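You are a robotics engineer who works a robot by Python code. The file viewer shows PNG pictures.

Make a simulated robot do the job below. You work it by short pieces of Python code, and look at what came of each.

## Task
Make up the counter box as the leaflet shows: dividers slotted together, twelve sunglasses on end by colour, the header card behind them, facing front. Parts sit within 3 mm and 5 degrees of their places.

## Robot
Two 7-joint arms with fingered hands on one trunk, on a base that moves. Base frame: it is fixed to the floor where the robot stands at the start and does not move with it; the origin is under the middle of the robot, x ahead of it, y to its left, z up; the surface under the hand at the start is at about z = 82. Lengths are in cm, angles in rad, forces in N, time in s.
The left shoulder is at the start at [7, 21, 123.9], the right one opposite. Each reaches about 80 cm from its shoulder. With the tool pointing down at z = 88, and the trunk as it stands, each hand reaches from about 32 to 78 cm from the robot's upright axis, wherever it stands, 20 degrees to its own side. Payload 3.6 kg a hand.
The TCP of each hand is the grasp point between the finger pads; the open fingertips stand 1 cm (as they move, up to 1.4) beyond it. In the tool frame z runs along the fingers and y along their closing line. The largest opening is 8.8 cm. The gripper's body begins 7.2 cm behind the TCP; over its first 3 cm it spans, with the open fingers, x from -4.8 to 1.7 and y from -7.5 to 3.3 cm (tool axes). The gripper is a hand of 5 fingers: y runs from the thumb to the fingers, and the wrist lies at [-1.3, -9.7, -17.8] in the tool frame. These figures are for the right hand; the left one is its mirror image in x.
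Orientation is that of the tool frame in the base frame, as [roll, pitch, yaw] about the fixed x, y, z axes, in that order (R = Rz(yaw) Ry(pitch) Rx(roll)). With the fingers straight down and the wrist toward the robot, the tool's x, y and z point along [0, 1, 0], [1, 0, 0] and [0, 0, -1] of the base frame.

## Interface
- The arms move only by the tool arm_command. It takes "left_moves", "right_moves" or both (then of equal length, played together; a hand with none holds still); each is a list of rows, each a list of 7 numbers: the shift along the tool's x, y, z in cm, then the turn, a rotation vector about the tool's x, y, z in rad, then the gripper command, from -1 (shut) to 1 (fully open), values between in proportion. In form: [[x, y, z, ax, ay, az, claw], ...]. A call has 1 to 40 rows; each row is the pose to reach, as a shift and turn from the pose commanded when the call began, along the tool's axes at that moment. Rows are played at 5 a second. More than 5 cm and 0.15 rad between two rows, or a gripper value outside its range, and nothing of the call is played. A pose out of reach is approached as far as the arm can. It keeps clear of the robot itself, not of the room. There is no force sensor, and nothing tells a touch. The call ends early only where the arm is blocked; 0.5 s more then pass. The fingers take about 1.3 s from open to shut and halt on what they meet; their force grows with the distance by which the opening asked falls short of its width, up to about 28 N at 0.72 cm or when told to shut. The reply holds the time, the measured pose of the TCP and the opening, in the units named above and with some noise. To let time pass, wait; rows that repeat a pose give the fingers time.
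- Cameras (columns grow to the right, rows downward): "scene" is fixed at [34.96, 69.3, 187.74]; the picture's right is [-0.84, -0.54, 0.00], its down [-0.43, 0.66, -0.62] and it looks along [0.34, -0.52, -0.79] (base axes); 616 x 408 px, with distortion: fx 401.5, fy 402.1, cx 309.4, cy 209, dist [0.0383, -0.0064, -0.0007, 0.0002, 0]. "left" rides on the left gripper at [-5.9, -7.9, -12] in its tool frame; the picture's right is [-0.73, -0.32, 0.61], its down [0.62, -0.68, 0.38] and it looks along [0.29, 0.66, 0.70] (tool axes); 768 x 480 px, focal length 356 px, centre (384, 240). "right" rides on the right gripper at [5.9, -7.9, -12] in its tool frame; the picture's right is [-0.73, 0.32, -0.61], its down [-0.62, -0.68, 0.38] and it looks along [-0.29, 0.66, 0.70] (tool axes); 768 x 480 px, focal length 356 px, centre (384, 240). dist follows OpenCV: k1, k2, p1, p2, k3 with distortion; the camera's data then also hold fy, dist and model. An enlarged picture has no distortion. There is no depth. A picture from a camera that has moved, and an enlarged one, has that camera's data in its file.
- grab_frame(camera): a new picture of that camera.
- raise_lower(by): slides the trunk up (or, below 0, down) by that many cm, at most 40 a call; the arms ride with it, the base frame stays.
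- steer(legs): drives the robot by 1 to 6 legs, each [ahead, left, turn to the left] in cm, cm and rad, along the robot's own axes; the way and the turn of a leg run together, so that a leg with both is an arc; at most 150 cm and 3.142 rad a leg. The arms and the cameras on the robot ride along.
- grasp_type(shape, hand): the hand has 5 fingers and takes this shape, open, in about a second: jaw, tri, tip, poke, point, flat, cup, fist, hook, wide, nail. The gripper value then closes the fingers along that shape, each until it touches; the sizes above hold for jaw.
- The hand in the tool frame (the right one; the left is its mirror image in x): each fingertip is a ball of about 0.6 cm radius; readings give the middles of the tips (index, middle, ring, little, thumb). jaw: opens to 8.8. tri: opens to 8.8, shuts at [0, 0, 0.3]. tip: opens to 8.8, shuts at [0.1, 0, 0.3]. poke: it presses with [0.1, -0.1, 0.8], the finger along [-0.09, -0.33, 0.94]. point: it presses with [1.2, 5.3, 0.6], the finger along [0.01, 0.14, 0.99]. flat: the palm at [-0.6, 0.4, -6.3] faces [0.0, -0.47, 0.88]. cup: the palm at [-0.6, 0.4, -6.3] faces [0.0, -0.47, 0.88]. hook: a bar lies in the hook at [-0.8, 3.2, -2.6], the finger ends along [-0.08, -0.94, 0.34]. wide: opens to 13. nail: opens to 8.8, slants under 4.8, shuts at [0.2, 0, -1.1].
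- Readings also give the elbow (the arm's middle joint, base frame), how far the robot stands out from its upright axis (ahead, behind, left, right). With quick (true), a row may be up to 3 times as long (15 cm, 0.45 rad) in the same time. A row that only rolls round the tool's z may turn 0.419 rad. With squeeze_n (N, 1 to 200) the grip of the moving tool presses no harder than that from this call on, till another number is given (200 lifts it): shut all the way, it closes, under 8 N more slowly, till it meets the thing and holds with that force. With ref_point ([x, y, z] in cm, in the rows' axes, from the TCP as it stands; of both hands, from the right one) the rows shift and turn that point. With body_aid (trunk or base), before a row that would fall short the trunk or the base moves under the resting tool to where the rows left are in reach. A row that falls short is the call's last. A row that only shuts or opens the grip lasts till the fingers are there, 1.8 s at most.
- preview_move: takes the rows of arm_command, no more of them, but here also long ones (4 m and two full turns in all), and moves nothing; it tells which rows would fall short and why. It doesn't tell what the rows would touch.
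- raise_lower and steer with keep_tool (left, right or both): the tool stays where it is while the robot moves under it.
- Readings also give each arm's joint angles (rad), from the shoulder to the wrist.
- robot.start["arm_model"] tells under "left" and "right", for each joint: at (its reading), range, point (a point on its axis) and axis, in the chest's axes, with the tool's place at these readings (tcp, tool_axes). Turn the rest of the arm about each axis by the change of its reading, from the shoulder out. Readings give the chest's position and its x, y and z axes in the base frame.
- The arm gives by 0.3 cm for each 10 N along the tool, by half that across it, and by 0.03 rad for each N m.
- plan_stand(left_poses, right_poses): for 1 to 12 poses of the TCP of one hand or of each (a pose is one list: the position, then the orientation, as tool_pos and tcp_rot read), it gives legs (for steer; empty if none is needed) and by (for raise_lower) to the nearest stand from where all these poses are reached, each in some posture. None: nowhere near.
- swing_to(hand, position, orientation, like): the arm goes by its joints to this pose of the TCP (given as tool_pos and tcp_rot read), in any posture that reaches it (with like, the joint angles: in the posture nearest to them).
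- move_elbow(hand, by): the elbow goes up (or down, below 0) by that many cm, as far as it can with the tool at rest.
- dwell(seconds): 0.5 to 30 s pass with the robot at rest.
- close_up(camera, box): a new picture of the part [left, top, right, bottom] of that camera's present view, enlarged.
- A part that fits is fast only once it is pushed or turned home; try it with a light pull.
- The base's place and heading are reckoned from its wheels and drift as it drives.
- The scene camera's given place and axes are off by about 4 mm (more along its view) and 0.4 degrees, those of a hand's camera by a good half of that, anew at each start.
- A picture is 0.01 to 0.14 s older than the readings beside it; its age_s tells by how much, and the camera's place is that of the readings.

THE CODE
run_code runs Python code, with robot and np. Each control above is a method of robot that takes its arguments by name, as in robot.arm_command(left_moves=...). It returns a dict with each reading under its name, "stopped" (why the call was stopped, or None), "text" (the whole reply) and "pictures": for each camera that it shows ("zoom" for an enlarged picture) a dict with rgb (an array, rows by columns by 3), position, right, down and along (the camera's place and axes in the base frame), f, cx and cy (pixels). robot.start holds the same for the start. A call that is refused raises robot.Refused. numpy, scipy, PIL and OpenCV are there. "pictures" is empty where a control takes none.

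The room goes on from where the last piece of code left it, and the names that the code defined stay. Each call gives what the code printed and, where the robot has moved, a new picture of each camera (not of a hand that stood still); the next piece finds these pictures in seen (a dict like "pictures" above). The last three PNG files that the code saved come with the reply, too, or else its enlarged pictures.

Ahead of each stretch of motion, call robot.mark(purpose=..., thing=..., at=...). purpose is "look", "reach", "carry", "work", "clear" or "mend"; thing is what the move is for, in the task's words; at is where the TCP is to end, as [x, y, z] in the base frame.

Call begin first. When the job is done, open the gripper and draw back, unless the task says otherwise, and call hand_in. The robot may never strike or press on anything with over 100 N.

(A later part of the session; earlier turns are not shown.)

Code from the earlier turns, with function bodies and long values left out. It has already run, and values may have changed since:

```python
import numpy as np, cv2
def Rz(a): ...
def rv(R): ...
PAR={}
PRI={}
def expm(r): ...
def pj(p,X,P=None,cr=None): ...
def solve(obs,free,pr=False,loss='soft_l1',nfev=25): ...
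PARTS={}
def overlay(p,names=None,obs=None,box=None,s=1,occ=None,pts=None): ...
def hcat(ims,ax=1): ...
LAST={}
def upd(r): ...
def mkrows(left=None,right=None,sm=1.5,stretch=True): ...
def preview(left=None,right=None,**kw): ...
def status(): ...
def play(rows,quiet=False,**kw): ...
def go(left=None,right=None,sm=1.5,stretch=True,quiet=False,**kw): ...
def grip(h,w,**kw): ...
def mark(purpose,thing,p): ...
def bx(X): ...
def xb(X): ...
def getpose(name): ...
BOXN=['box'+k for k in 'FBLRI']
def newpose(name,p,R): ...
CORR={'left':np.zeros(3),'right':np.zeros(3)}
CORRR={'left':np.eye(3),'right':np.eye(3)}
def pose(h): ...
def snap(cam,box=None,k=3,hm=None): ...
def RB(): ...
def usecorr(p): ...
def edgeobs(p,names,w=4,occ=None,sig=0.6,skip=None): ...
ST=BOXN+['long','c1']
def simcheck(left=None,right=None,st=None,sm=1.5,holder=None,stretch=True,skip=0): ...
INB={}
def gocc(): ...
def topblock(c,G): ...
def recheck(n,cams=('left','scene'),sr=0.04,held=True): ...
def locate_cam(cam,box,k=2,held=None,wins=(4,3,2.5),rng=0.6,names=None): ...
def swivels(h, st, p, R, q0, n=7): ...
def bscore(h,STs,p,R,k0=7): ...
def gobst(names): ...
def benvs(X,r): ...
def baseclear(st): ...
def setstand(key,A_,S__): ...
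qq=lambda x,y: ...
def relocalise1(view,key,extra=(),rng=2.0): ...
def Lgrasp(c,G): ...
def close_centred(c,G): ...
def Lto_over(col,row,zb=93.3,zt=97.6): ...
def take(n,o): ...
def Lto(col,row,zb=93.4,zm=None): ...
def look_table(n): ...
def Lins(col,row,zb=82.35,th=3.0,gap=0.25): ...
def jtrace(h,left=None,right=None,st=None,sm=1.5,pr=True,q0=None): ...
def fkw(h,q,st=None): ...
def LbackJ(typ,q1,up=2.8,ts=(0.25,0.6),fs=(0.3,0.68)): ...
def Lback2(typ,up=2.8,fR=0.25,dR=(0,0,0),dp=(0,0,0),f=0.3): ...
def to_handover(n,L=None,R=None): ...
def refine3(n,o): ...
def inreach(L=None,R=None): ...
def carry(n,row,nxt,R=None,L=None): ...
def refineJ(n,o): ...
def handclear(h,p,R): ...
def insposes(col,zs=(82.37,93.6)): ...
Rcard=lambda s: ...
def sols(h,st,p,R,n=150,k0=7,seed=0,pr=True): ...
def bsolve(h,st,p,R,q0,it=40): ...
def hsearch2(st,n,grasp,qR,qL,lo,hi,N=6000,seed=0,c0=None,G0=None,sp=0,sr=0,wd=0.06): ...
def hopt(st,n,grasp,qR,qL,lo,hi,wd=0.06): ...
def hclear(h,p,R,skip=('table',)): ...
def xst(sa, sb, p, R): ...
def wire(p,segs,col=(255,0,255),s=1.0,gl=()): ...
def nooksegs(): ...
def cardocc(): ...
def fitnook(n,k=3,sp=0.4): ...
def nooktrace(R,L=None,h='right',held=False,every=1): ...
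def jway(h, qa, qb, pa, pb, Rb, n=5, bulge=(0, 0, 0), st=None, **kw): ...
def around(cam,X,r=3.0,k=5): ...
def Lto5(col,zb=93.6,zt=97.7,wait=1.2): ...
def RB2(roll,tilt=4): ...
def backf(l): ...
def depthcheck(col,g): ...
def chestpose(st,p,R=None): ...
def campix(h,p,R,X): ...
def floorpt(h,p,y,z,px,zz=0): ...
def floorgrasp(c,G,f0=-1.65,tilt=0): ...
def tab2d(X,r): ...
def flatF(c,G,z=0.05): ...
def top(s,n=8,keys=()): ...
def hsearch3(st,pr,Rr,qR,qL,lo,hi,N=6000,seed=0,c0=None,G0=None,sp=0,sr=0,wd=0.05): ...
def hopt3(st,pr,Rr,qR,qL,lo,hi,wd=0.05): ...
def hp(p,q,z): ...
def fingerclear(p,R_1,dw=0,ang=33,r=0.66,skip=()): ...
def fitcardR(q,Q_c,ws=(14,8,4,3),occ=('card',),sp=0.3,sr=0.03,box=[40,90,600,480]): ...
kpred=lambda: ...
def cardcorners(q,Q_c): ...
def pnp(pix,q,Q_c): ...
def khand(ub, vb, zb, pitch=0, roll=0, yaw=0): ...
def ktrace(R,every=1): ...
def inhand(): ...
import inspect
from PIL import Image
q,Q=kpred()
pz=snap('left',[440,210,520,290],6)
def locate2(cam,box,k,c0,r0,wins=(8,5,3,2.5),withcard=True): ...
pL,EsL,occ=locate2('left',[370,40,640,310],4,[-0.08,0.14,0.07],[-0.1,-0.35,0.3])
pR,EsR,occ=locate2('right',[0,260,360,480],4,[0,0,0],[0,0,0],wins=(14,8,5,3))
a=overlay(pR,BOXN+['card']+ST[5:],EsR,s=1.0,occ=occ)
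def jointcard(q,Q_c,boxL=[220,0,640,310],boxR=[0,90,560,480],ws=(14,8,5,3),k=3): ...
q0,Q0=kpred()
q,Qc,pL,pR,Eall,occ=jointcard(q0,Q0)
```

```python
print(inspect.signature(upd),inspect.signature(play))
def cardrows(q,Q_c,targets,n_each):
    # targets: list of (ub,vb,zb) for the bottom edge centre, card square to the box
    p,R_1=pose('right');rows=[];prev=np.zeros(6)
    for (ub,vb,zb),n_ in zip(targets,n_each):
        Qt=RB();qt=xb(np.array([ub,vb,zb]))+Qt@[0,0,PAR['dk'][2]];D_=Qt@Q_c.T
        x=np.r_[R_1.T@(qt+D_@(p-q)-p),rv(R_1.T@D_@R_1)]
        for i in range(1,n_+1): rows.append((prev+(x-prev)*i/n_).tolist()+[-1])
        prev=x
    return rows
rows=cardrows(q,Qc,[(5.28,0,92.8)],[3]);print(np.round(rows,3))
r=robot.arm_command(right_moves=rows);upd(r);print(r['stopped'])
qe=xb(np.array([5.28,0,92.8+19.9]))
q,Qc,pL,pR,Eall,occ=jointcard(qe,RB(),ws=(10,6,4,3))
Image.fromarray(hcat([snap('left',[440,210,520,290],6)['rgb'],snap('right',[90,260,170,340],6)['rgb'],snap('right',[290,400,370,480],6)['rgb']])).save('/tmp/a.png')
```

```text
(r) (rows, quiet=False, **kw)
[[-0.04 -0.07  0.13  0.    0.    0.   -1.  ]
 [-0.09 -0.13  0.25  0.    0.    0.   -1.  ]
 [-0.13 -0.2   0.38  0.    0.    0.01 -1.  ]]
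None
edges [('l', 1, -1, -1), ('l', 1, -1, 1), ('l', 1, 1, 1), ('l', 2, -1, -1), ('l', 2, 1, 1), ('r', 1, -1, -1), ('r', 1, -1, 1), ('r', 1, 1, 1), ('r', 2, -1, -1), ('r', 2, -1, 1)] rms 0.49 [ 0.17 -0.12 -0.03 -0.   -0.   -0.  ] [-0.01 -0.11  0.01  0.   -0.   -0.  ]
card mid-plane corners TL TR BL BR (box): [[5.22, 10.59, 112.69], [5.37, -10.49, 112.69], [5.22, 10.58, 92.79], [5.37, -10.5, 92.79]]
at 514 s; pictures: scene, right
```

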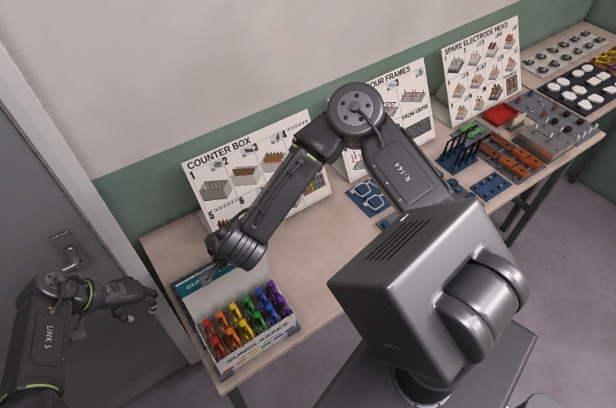

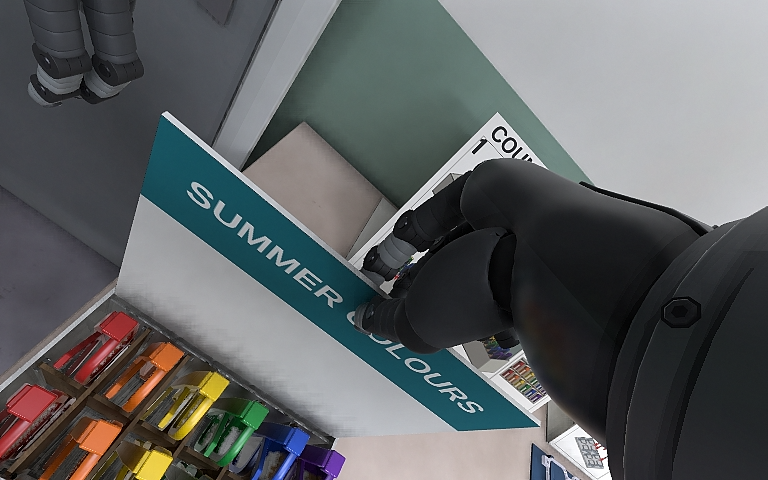

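```python
p0=pose('right')[0].copy()
rows=cardrows(q,Qc,[(5.29,0.0,92.3),(5.30,0,91.0)],[3,5]);print(np.round(rows,3)[[2,-1]])
r=robot.arm_command(right_moves=rows);upd(r);print(r['stopped'],(pose('right')[0]-p0).round(2))
qe=xb(np.array([5.3,0,91.0+19.9]))
q,Qc,pL,pR,Eall,occ=jointcard(qe,RB(),ws=(10,6,4,3))
Image.fromarray(hcat([snap('left',[440,210,520,290],6)['rgb'],snap('right',[70,250,150,330],6)['rgb'],snap('right',[290,390,370,470],6)['rgb']])).save('/tmp/a1.png')
```

```text
[[-0.06 -0.02  0.49 -0.    0.    0.01 -1.  ]
 [-0.09 -0.04  1.79 -0.    0.    0.01 -1.  ]]
None [-0.02  0.05 -1.8 ]
edges [('l', 1, -1, -1), ('l', 1, -1, 1), ('l', 1, 1, 1), ('l', 2, -1, -1), ('l', 2, 1, 1), ('r', 1, -1, -1), ('r', 1, -1, 1), ('r', 1, 1, 1), ('r', 2, -1, -1), ('r', 2, -1, 1)] rms 0.87 [ 0.17 -0.12 -0.03 -0.   -0.   -0.  ] [ 0.05 -0.1   0.01  0.   -0.   -0.  ]
card mid-plane corners TL TR BL BR (box): [[5.27, 10.51, 110.93], [5.35, -10.57, 110.95], [5.33, 10.5, 91.03], [5.42, -10.58, 91.05]]
at 516 s; pictures: scene, right
```

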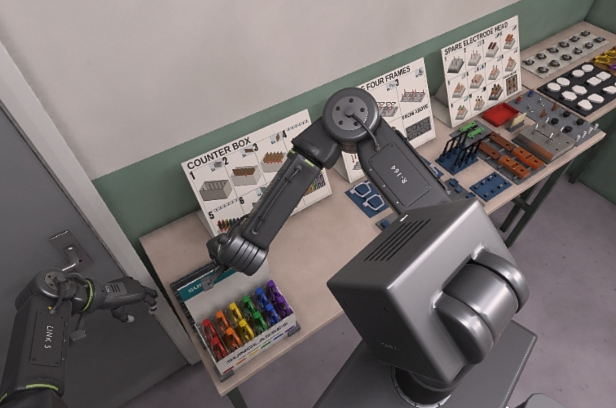

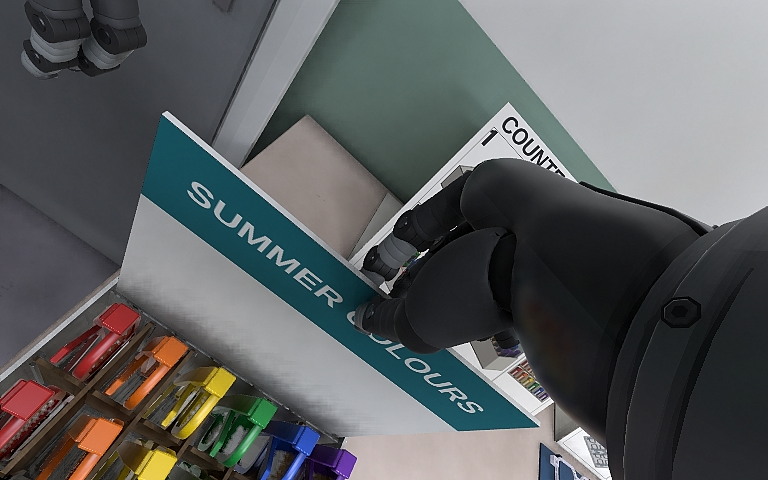

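```python
p0=pose('right')[0].copy()
rows=cardrows(q,Qc,[(5.31,0.0,89.5),(5.31,0,83.6),(5.31,0,82.7)],[3,7,3]);print(np.round(rows,3)[[2,-1]])
r=robot.arm_command(right_moves=rows);upd(r);print(r['stopped'],(pose('right')[0]-p0).round(2))
qe=xb(np.array([5.31,0,82.7+19.9]))
q,Qc,pL,pR,Eall,occ=jointcard(qe,RB(),boxR=[0,90,600,480],ws=(10,6,4,3))
Image.fromarray(overlay(pL,BOXN+['card'],[o for o in Eall if o[1] is pL],s=0.9,occ=occ)).save('/tmp/a.png')
Image.fromarray(overlay(pR,BOXN+['card'],[o for o in Eall if o[1] is pR],s=0.7,occ=occ)).save('/tmp/b.png')
```

```text
[[-0.   -0.03  1.54  0.    0.    0.   -1.  ]
 [-0.14 -0.17  8.34  0.    0.    0.   -1.  ]]
None [-0.07 -0.08 -8.37]
edges [('l', 1, -1, 1), ('l', 1, 1, 1), ('l', 2, -1, -1), ('l', 2, 1, 1), ('r', 1, -1, 1), ('r', 1, 1, 1), ('r', 2, -1, -1), ('r', 2, -1, 1)] rms 0.58 [ 0.14 -0.13 -0.03 -0.   -0.   -0.  ] [-0.13 -0.13 -0.    0.   -0.   -0.  ]
card mid-plane corners TL TR BL BR (box): [[5.26, 10.49, 102.66], [5.26, -10.59, 102.55], [5.43, 10.59, 82.76], [5.43, -10.49, 82.65]]
at 519 s; pictures: scene, right, a.png, b.png
```

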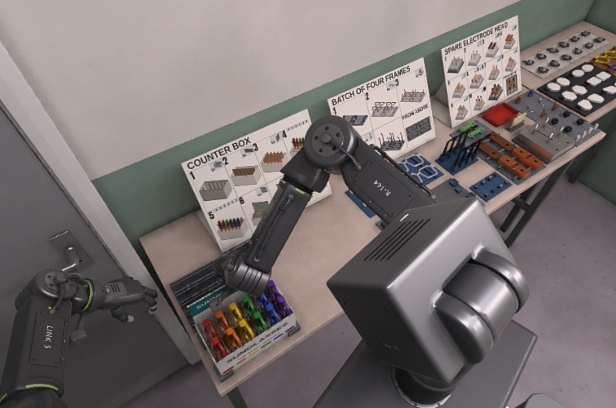

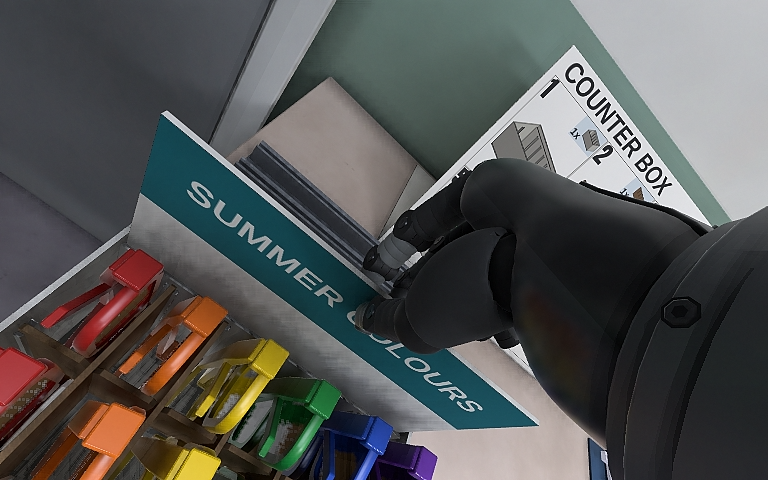

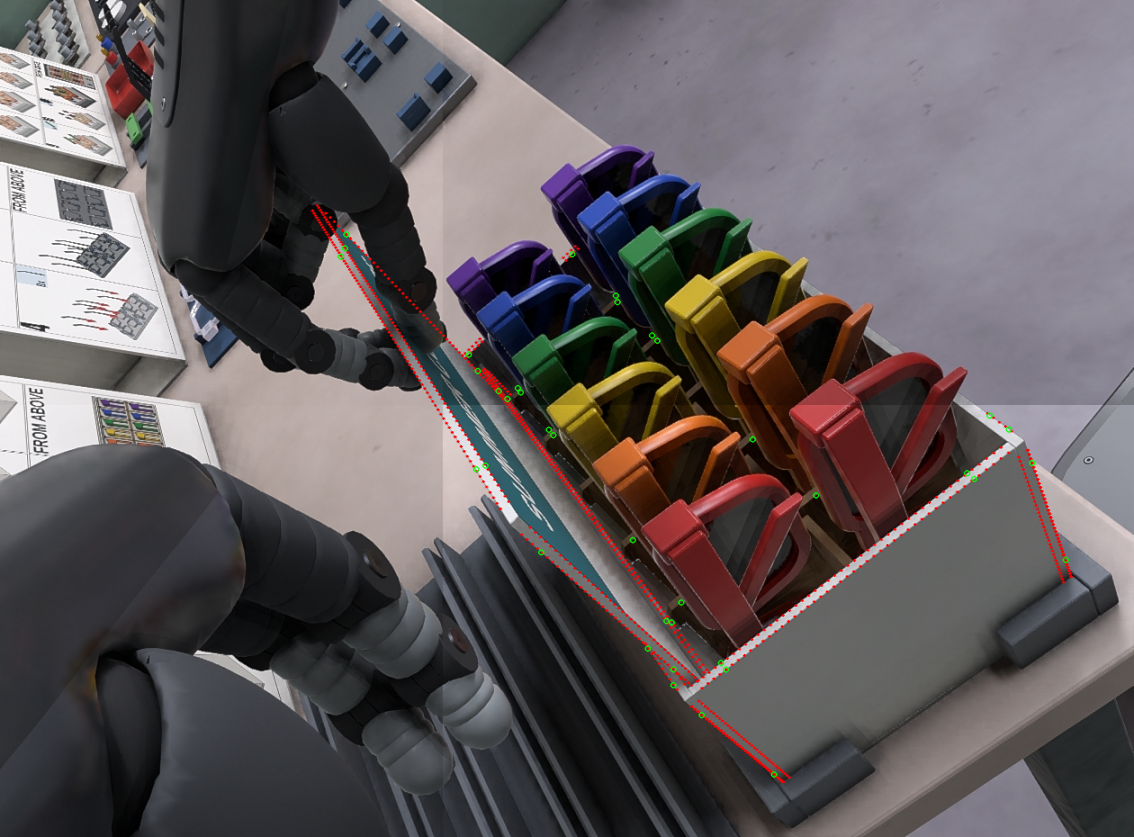

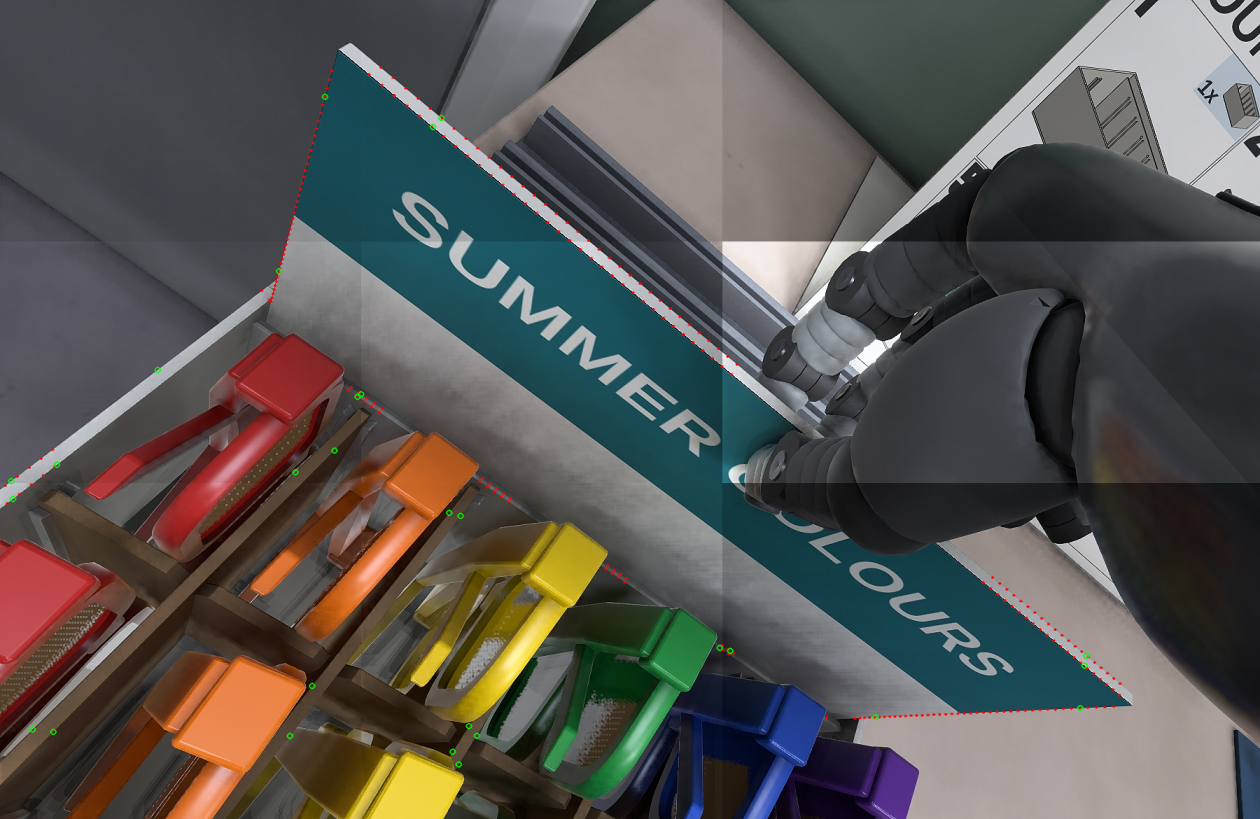

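```python
p0=pose('right')[0].copy()
rows=cardrows(q,Qc,[(5.33,0,82.36)],[2]);print(np.round(rows,3))
r=robot.arm_command(right_moves=rows);upd(r);print(r['stopped'],(pose('right')[0]-p0).round(2))
p1,R1=pose('right')
mark('clear','header card',p1+[0,0,6])
grip('right',2.6)
print(status() and '')
qe=xb(np.array([5.31,0,82.37+19.9]))
q,Qc,pL,pR,Eall,occ=jointcard(qe,RB(),boxR=[0,90,600,480],ws=(10,6,4,3))
print(((np.array(LAST['right_fingertips'])@pose('right')[1].T+pose('right')[0]-q)@Qc).round(2))
```

```text
[[ 0.02  0.03  0.17  0.   -0.   -0.   -1.  ]
 [ 0.04  0.05  0.34  0.01 -0.01 -0.   -1.  ]]
None [ 0.07  0.06 -0.12]
t 521.7
left [ 55.5   86.84 106.21] y [0.004, -1.0, 0.006] z [-0.006, -0.006, -1.0] w 2.77 q [1.482, 0.527, -1.684, 1.044, -0.897, 1.297, 1.649]
right [ 53.48  67.86 101.41] y [0.999, 0.046, 0.012] z [0.011, 0.015, -1.0] w 2.62 q [1.791, 0.253, -2.253, 1.913, 0.885, -1.197, 2.194]
left [ 55.5   86.84 106.21] y [0.004, -1.0, 0.006] z [-0.006, -0.006, -1.0] w 2.77 q [1.482, 0.527, -1.684, 1.044, -0.897, 1.297, 1.649]
right [ 53.48  67.86 101.41] y [0.999, 0.046, 0.012] z [0.011, 0.015, -1.0] w 2.62 q [1.791, 0.253, -2.253, 1.913, 0.885, -1.197, 2.194]
None
edges [('l', 1, -1, 1), ('l', 1, 1, 1), ('l', 2, -1, -1), ('l', 2, 1, 1), ('r', 1, -1, 1), ('r', 1, 1, 1), ('r', 2, -1, -1), ('r', 2, -1, 1)] rms 0.60 [ 0.17 -0.13 -0.03 -0.   -0.   -0.  ] [-0.01 -0.09  0.04  0.   -0.   -0.  ]
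card mid-plane corners TL TR BL BR (box): [[5.37, 10.53, 102.3], [5.35, -10.55, 102.36], [5.37, 10.47, 82.4], [5.35, -10.61, 82.46]]
[[ 1.99  1.   -1.16]
 [ 2.09 -0.52 -1.15]
 [-0.43 -1.98  3.78]
 [-0.52 -2.94  4.26]
 [-1.83  0.14 -1.26]]
at 522 s; pictures: scene, right, 1788_zoom.png, 1789_zoom.png, 1790_zoom.png
```

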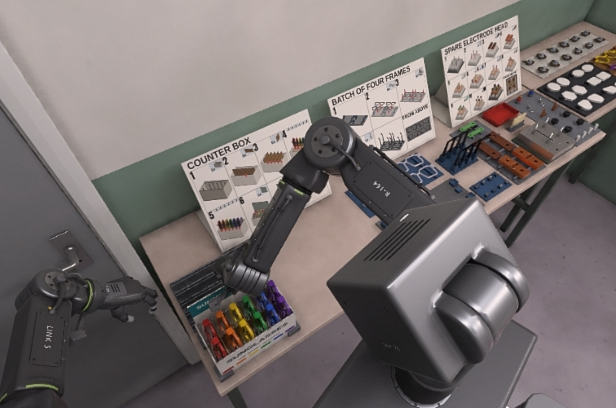

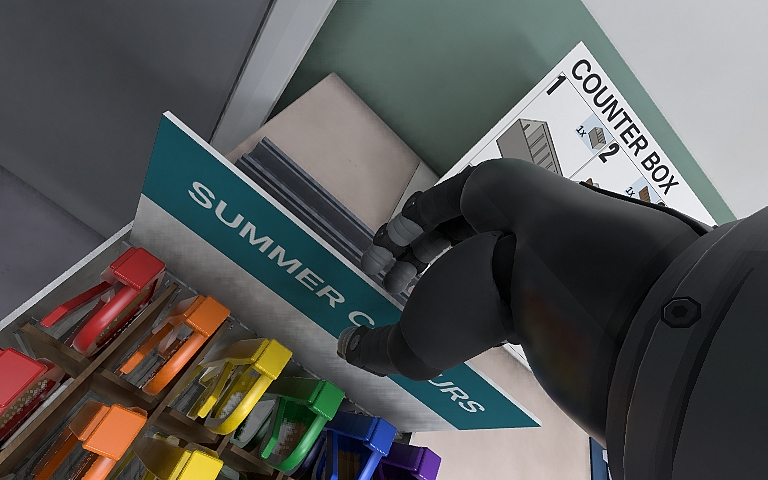

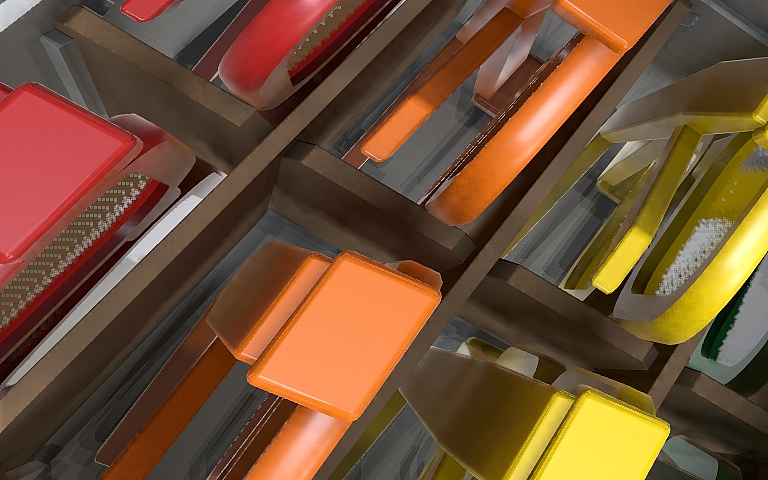

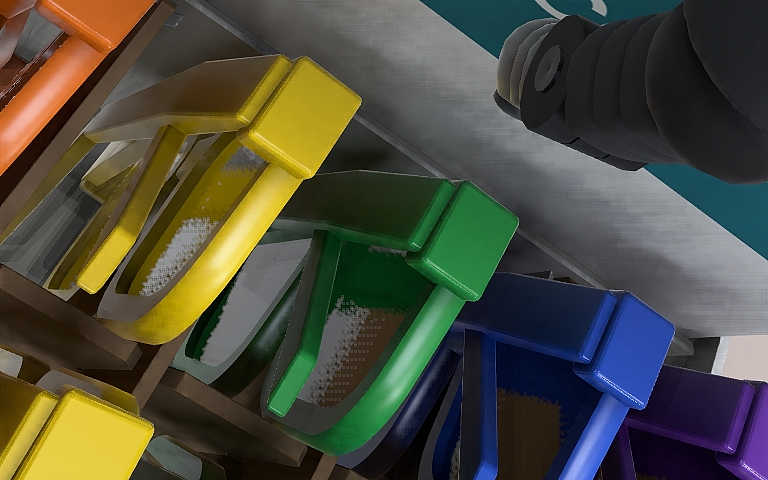

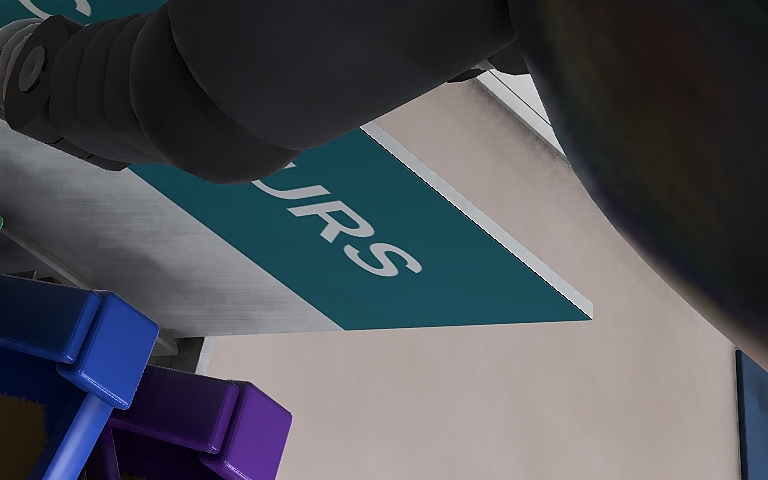

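```python
pr_,Rr_=pose('right');pl_,Rl_=pose('left')
Rw=[dict(p=pr_+[0,0,5],R=Rr_,w=2.6,v=10),dict(p=np.array([46,44,114.]),R=Rz(0.1)@Rr_,w=7)]
Lw=[dict(p=pl_+[-1,1,1.5],R=Rl_,w=2.8),dict(p=pl_+[-5,6,7],R=Rl_,w=7)]
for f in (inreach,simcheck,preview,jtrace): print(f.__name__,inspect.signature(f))
print(inreach(Lw,Rw))
```

```text
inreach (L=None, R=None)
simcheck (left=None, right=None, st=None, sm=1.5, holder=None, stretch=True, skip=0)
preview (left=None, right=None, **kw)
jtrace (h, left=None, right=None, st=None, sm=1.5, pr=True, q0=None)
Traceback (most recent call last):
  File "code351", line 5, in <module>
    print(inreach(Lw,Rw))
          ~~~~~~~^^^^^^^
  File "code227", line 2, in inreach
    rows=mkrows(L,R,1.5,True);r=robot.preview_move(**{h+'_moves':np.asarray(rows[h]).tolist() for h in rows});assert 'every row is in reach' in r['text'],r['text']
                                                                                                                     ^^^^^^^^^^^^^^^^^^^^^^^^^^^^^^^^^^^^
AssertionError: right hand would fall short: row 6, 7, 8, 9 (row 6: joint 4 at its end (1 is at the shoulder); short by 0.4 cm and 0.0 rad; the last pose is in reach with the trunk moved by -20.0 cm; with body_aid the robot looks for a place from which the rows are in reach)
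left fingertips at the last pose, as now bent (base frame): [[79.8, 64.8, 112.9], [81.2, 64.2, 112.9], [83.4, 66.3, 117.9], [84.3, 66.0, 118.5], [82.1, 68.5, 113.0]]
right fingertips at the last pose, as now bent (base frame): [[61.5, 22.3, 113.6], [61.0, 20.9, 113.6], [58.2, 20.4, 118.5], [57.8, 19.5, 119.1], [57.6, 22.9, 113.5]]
at 522 s; pictures: scene
```

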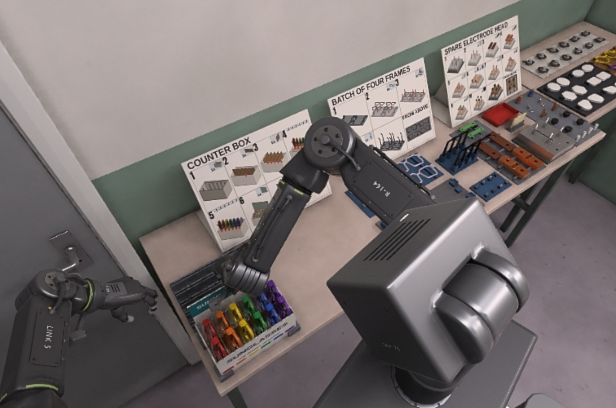

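```python
for pe,a in [((53,42,111),0.0),((54,36,111),-0.2),((52,30,110),-0.3),((55,45,112),0.0)]:
    Rw=[dict(p=pr_+[0,0,5],R=Rr_,w=2.6,v=10),dict(p=np.array(pe,float),R=Rz(a)@Rr_,w=7)]
    try:
        inreach(Lw,Rw);print(pe,'ok');jtrace('right',Lw,Rw);print(simcheck(Lw,Rw))
    except AssertionError as e: print(pe,str(e)[:200])
```

```text
(53, 42, 111) ok
[ 1.8   0.3  -2.19  1.94  0.92 -1.24  2.12] 0.001 0.18
[ 1.87  0.4  -2.16  2.04  0.95 -1.26  2.08] 0.0 0.15
[ 1.89  0.53 -2.17  2.14  0.9  -1.27  2.04] 0.001 0.14
[ 1.88  0.69 -2.15  2.23  0.86 -1.3   1.97] 0.003 0.11
[ 1.85  0.87 -2.1   2.31  0.82 -1.33  1.86] 0.005 0.09
[ 1.8   1.05 -2.02  2.37  0.79 -1.34  1.72] 0.005 0.07
[ 1.72  1.22 -1.91  2.41  0.79 -1.34  1.58] 0.003 0.08
[ 1.63  1.37 -1.79  2.43  0.8  -1.31  1.44] 0.002 0.08
[ 1.54  1.43 -1.68  2.44  0.81 -1.3   1.38] 0.001 0.08
sim min [Lmarg Lenv Rmarg Renv self g-hand g-env] [ 0.07 13.13  0.07  9.55 12.65] at [8 0 5 0 0] of 9
[[ 0.14 13.13  0.18  9.55 12.65]
 [ 0.15 14.22  0.15 12.39 15.04]
 [ 0.15 15.3   0.14 13.05 18.44]
 [ 0.14 16.35  0.11 13.66 22.22]
 [ 0.13 17.44  0.09 14.57 26.21]
 [ 0.11 18.56  0.07 16.25 30.34]
 [ 0.1  19.69  0.08 18.52 34.56]
 [ 0.08 20.72  0.08 20.91 38.31]
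 [ 0.07 21.12  0.08 21.93 39.81]]
(54, 36, 111) ok
[ 1.81  0.3  -2.19  1.94  0.92 -1.24  2.12] 0.001 0.18
[ 1.87  0.41 -2.17  2.04  0.94 -1.26  2.08] 0.0 0.16
[ 1.88  0.56 -2.17  2.15  0.89 -1.27  2.03] 0.001 0.14
[ 1.87  0.73 -2.15  2.23  0.84 -1.3   1.94] 0.004 0.12
[ 1.83  0.92 -2.09  2.3   0.8  -1.32  1.82] 0.005 0.09
[ 1.76  1.11 -1.99  2.36  0.77 -1.32  1.67] 0.005 0.09
[ 1.67  1.28 -1.88  2.39  0.77 -1.3   1.51] 0.003 0.11
[ 1.57  1.45 -1.74  2.4   0.8  -1.25  1.36] 0.001 0.12
[ 1.45  1.57 -1.6   2.39  0.85 -1.18  1.23] 0.0 0.13
[ 1.33  1.62 -1.47  2.38  0.88 -1.14  1.18] 0.0 0.13
sim min [Lmarg Lenv Rmarg Renv self g-hand g-env] [ 0.07 13.07  0.09  9.6  12.72] at [9 0 5 0 0] of 10
[[ 0.14 13.07  0.18  9.6  12.72]
 [ 0.15 14.06  0.16 12.41 15.23]
 [ 0.15 15.03  0.14 12.99 18.77]
 [ 0.15 15.94  0.12 13.56 22.7 ]
 [ 0.14 16.89  0.09 14.68 26.86]
 [ 0.12 17.86  0.09 16.66 31.16]
 [ 0.11 18.86  0.11 19.25 35.56]
 [ 0.09 19.86  0.12 22.25 39.92]
 [ 0.08 20.76  0.13 25.18 43.88]
 [ 0.07 21.12  0.13 26.38 45.46]]
(52, 30, 110) ok
[ 1.8   0.3  -2.19  1.94  0.92 -1.24  2.12] 0.001 0.18
[ 1.87  0.4  -2.17  2.04  0.94 -1.26  2.08] 0.0 0.15
[ 1.87  0.54 -2.17  2.14  0.88 -1.28  2.05] 0.001 0.13
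[ 1.85  0.7  -2.15  2.23  0.83 -1.31  1.98] 0.004 0.1
[ 1.8   0.88 -2.09  2.31  0.77 -1.34  1.87] 0.005 0.08
[ 1.73  1.06 -2.01  2.37  0.73 -1.35  1.73] 0.005 0.07
[ 1.64  1.24 -1.9   2.42  0.72 -1.33  1.59] 0.003 0.09
[ 1.53  1.41 -1.77  2.44  0.73 -1.28  1.45] 0.002 0.07
[ 1.41  1.56 -1.63  2.44  0.76 -1.19  1.32] 0.0 0.07
[ 1.27  1.7  -1.5   2.43  0.81 -1.08  1.21] 0.001 0.09
[ 1.15  1.81 -1.39  2.39  0.88 -0.95  1.11] 0.002 0.12
[ 1.05  1.85 -1.31  2.38  0.9  -0.89  1.09] 0.001 0.14
sim min [Lmarg Lenv Rmarg Renv self g-hand g-env] [ 0.07 13.    0.07  9.53 12.69] at [11  0  5  0  0] of 12
[[ 0.14 13.    0.18  9.53 12.69]
 [ 0.15 13.82  0.15 12.18 15.09]
 [ 0.15 14.64  0.13 12.52 18.39]
 [ 0.15 15.37  0.1  12.83 22.05]
 [ 0.15 16.12  0.08 13.52 25.9 ]
 [ 0.14 16.89  0.07 15.09 29.89]
 [ 0.13 17.68  0.09 17.34 33.96]
 [ 0.12 18.48  0.07 20.04 38.02]
 [ 0.1  19.29  0.07 23.04 42.1 ]
 [ 0.09 20.1   0.09 26.25 46.23]
 [ 0.08 20.83  0.12 29.   49.96]
 [ 0.07 21.12  0.14 29.13 51.45]]
(55, 45, 112) ok
[ 1.81  0.3  -2.19  1.94  0.92 -1.24  2.12] 0.001 0.18
[ 1.88  0.41 -2.17  2.04  0.95 -1.25  2.07] 0.0 0.16
[ 1.9   0.55 -2.17  2.13  0.92 -1.26  2.02] 0.001 0.15
[ 1.91  0.71 -2.15  2.21  0.88 -1.28  1.93] 0.003 0.13
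[ 1.88  0.89 -2.1   2.28  0.85 -1.3   1.81] 0.004 0.11
[ 1.84  1.07 -2.01  2.33  0.84 -1.32  1.66] 0.004 0.1
[ 1.77  1.22 -1.91  2.35  0.86 -1.32  1.51] 0.003 0.1
[ 1.7   1.28 -1.81  2.36  0.86 -1.32  1.44] 0.001 0.09
sim min [Lmarg Lenv Rmarg Renv self g-hand g-env] [ 0.07 13.2   0.09  9.62 12.66] at [7 0 7 0 0] of 8
[[ 0.14 13.2   0.18  9.62 12.66]
 [ 0.15 14.43  0.16 12.68 15.11]
 [ 0.14 15.66  0.15 13.68 18.64]
 [ 0.13 16.89  0.13 14.65 22.61]
 [ 0.12 18.17  0.11 15.98 26.83]
 [ 0.1  19.47  0.1  18.03 31.2 ]
 [ 0.08 20.65  0.1  20.33 35.21]
 [ 0.07 21.12  0.09 21.32 36.81]]
at 522 s; pictures: scene
```

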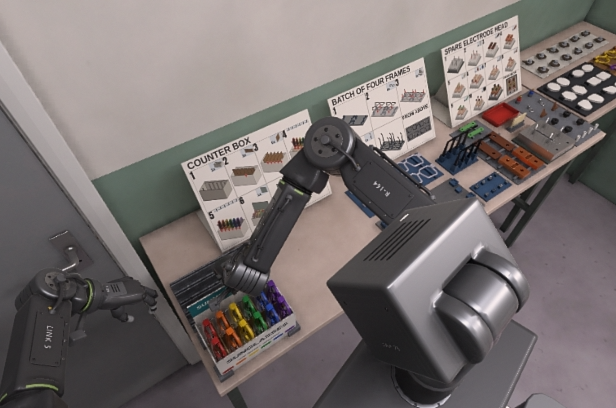

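```python
Rw=[dict(p=pr_+[0,0,5],R=Rr_,w=2.6,v=9),dict(p=np.array([54,38,111.]),R=Rz(-0.2)@Rr_,w=8.5,v=18)]
Lw=[dict(p=pl_+[-0.6,1,1.2],R=Rl_,w=2.8),dict(p=pl_+[-3,6,5],R=Rl_,w=8.5)]
inreach(Lw,Rw)
mark('clear','header card',Rw[-1]['p'])
go(Lw,Rw)
Image.fromarray(snap('scene',[165,235,320,395],6)['rgb']).save('/tmp/a.png')
Image.fromarray(snap('scene',[175,105,340,255],6)['rgb']).save('/tmp/b.png')
```

```text
Traceback (most recent call last):
  File "code353", line 5, in <module>
    go(Lw,Rw)
    ~~^^^^^^^
Refused: row 2 steps farther than a row can; nothing moved
at 522 s; pictures: scene
```

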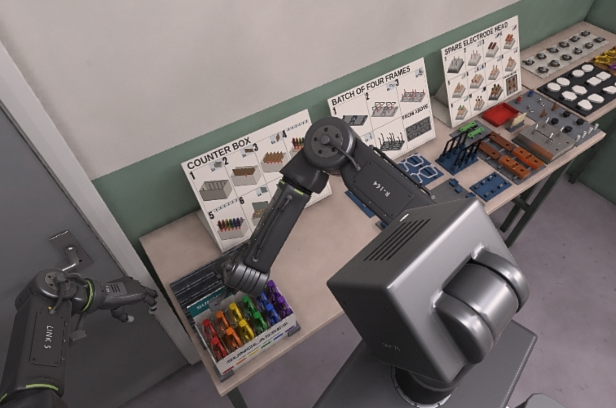

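```python
Rw=[dict(p=pr_+[0,0,5],R=Rr_,w=2.6,v=1.8),dict(p=np.array([54,38,111.]),R=Rz(-0.2)@Rr_,w=8.5,v=4)]
Lw=[dict(p=pl_+[-0.6,1,1.2],R=Rl_,w=2.8),dict(p=pl_+[-3,6,5],R=Rl_,w=8.5)]
rows=mkrows(Lw,Rw,1.5,True);print(np.round(rows['right'],2))
inreach(Lw,Rw)
mark('clear','header card',Rw[-1]['p'])
go(Lw,Rw)
Image.fromarray(snap('scene',[165,235,320,395],6)['rgb']).save('/tmp/a.png')
Image.fromarray(snap('scene',[175,105,340,255],6)['rgb']).save('/tmp/b.png')
```

```text
[[  0.01   0.01  -0.63   0.     0.     0.    -0.41]
 [  0.03   0.03  -2.21   0.     0.     0.    -0.41]
 [ -0.02   0.05  -3.96  -0.    -0.     0.    -0.41]
 [ -1.78   0.01  -5.22  -0.    -0.     0.    -0.33]
 [ -5.46  -0.09  -5.94  -0.    -0.     0.    -0.16]
 [ -9.34  -0.19  -6.6   -0.    -0.     0.     0.01]
 [-13.22  -0.3   -7.25  -0.    -0.     0.     0.19]
 [-17.1   -0.4   -7.91  -0.    -0.     0.     0.36]
 [-20.98  -0.51  -8.57  -0.    -0.     0.     0.54]
 [-24.86  -0.61  -9.23  -0.    -0.     0.     0.71]
 [-28.34  -0.7   -9.81  -0.    -0.     0.     0.87]
 [-29.71  -0.74 -10.05  -0.    -0.     0.     0.93]]
t 525.5
left [ 52.44  92.84 111.29] y [0.004, -1.0, 0.006] z [-0.006, -0.006, -1.0] w 8.16 q [1.686, 0.668, -1.911, 1.119, -0.703, 1.342, 1.55]
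right [ 53.79  37.86 111.14] y [0.999, 0.046, 0.012] z [0.011, 0.015, -1.0] w 8.1 q [2.096, 1.576, -2.239, 2.403, 0.846, -1.192, 1.239]
at 526 s; pictures: scene, right, left, a.png, b.png
```

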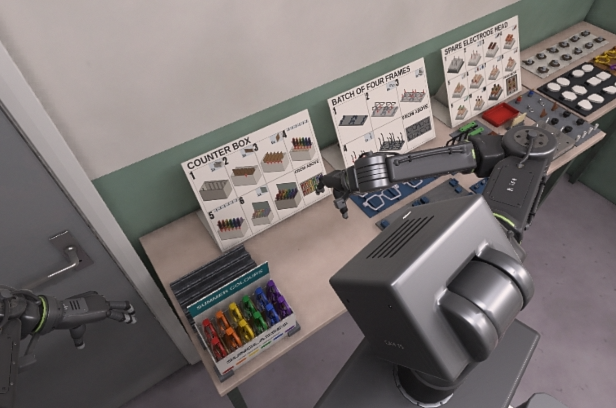

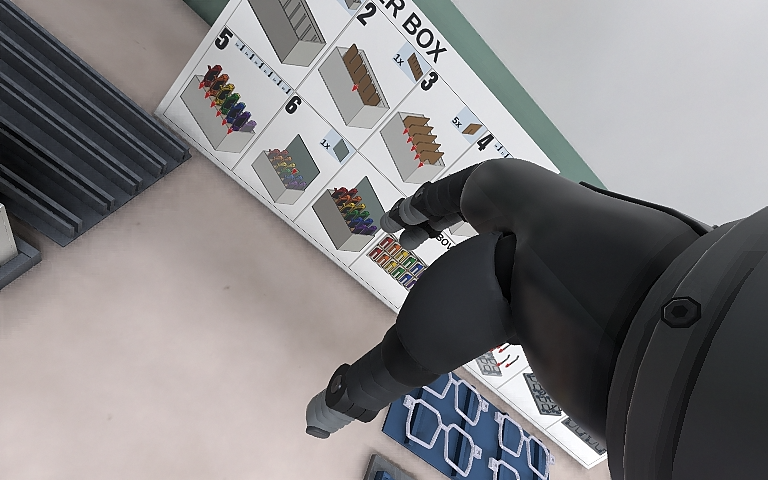

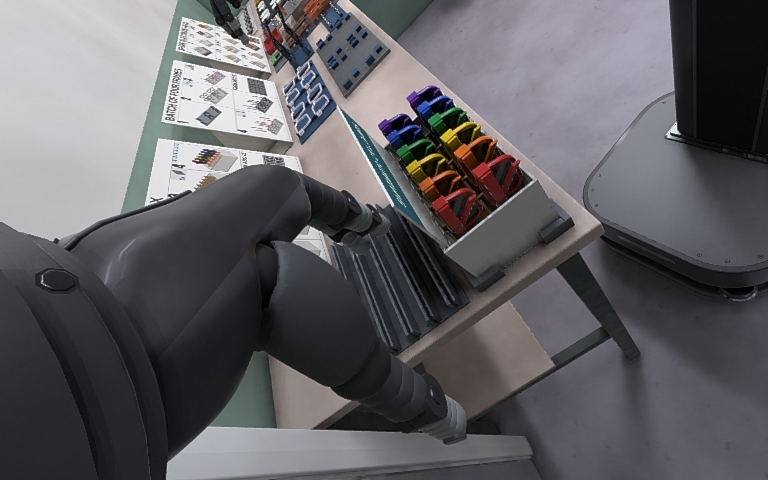

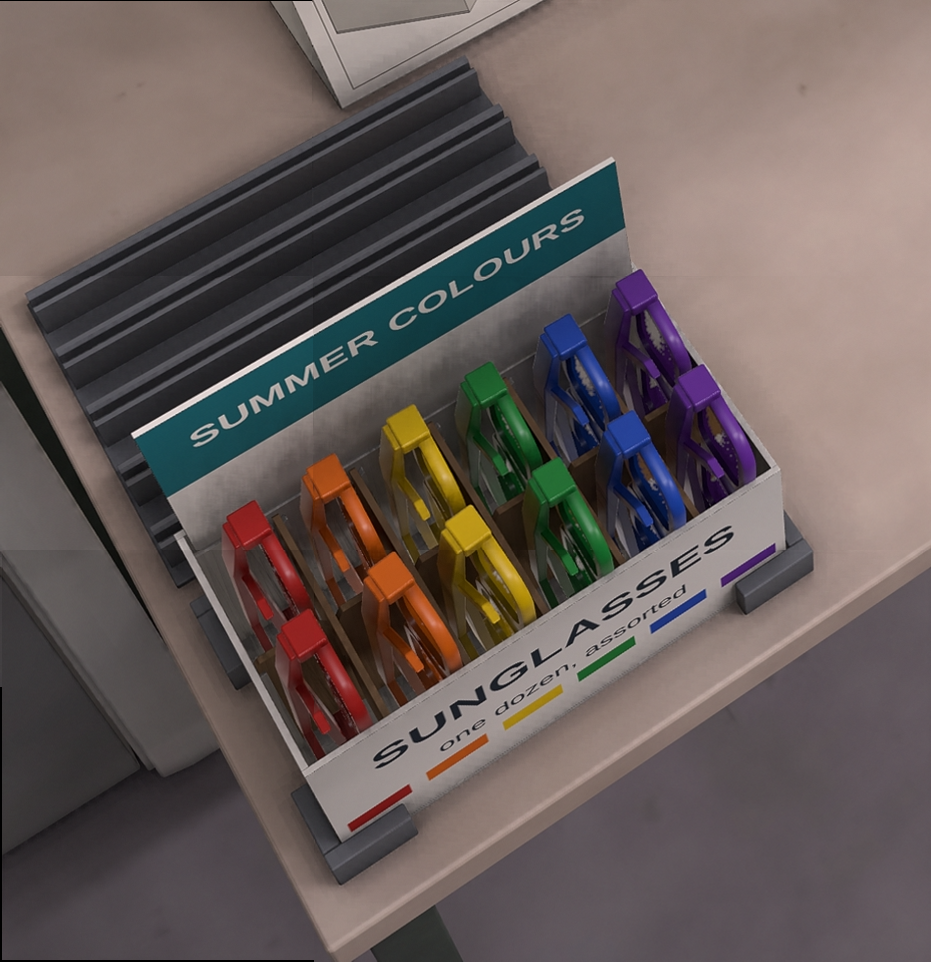

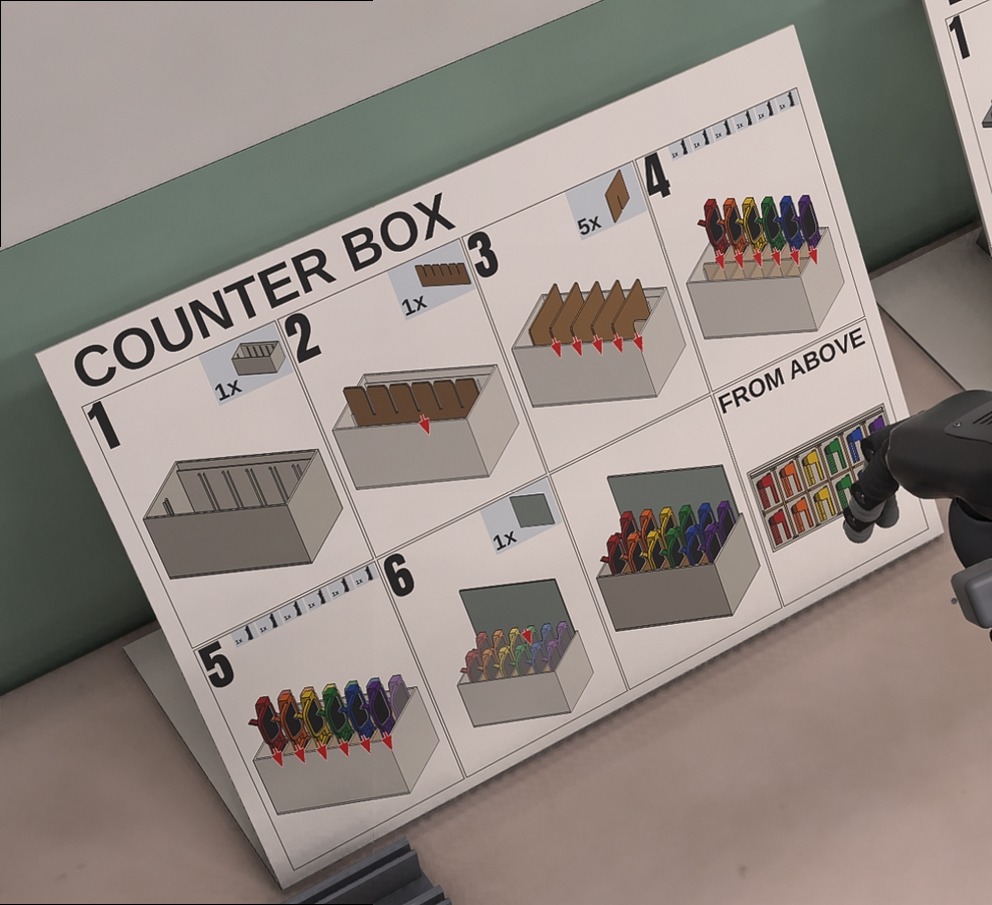

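```python
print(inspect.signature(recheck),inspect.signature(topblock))
n=newpose('card',xb(np.array([5.35,0,102.3])),RB());PRI[n]=(PAR[n].copy(),np.array([.5,.5,.5,.05,.05,.05]))
pL,EsL,occ=locate2('left',[320,70,600,310],5,CORR['left'].copy(),np.degrees(rv(CORRR['left'])),wins=(14,9,5,3))
pS=snap('scene',[165,235,320,395],6)
for w in (10,6,3):
    Eh=edgeobs(pL,['card'],w,occ=occ,sig=max(.6,w/4))+edgeobs(pS,['card'],w,occ=occ,sig=max(1.5,w/4));rr=solve(Eh,[n])
q,Qc=getpose(n);t_,w_,h_=PAR['dk']
print(len(Eh),'rms',np.sqrt(np.mean(rr**2)).round(2),bx(np.array([[0,w_/2,0],[0,-w_/2,0],[0,w_/2,-h_],[0,-w_/2,-h_]])@Qc.T+q).round(2).tolist(),np.degrees(rv(RB().T@Qc)).round(2))
Image.fromarray(overlay(pL,BOXN+['card'],s=1.0,occ=occ)).save('/tmp/a.png')
Image.fromarray(snap('right',[300,160,440,300],6)['rgb']).save('/tmp/b.png')
```

```text
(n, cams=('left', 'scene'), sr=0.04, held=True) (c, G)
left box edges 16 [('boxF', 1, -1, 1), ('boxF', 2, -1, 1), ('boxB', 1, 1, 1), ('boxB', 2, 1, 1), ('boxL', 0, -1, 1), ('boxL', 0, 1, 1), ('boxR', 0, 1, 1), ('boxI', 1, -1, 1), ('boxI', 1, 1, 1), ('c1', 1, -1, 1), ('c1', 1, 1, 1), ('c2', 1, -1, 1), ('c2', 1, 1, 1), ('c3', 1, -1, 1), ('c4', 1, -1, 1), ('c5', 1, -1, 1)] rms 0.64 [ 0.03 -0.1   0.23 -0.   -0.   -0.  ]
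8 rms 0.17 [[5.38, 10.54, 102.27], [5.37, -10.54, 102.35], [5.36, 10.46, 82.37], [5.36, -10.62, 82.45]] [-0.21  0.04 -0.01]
at 526 s; pictures: a.png, b.png
```

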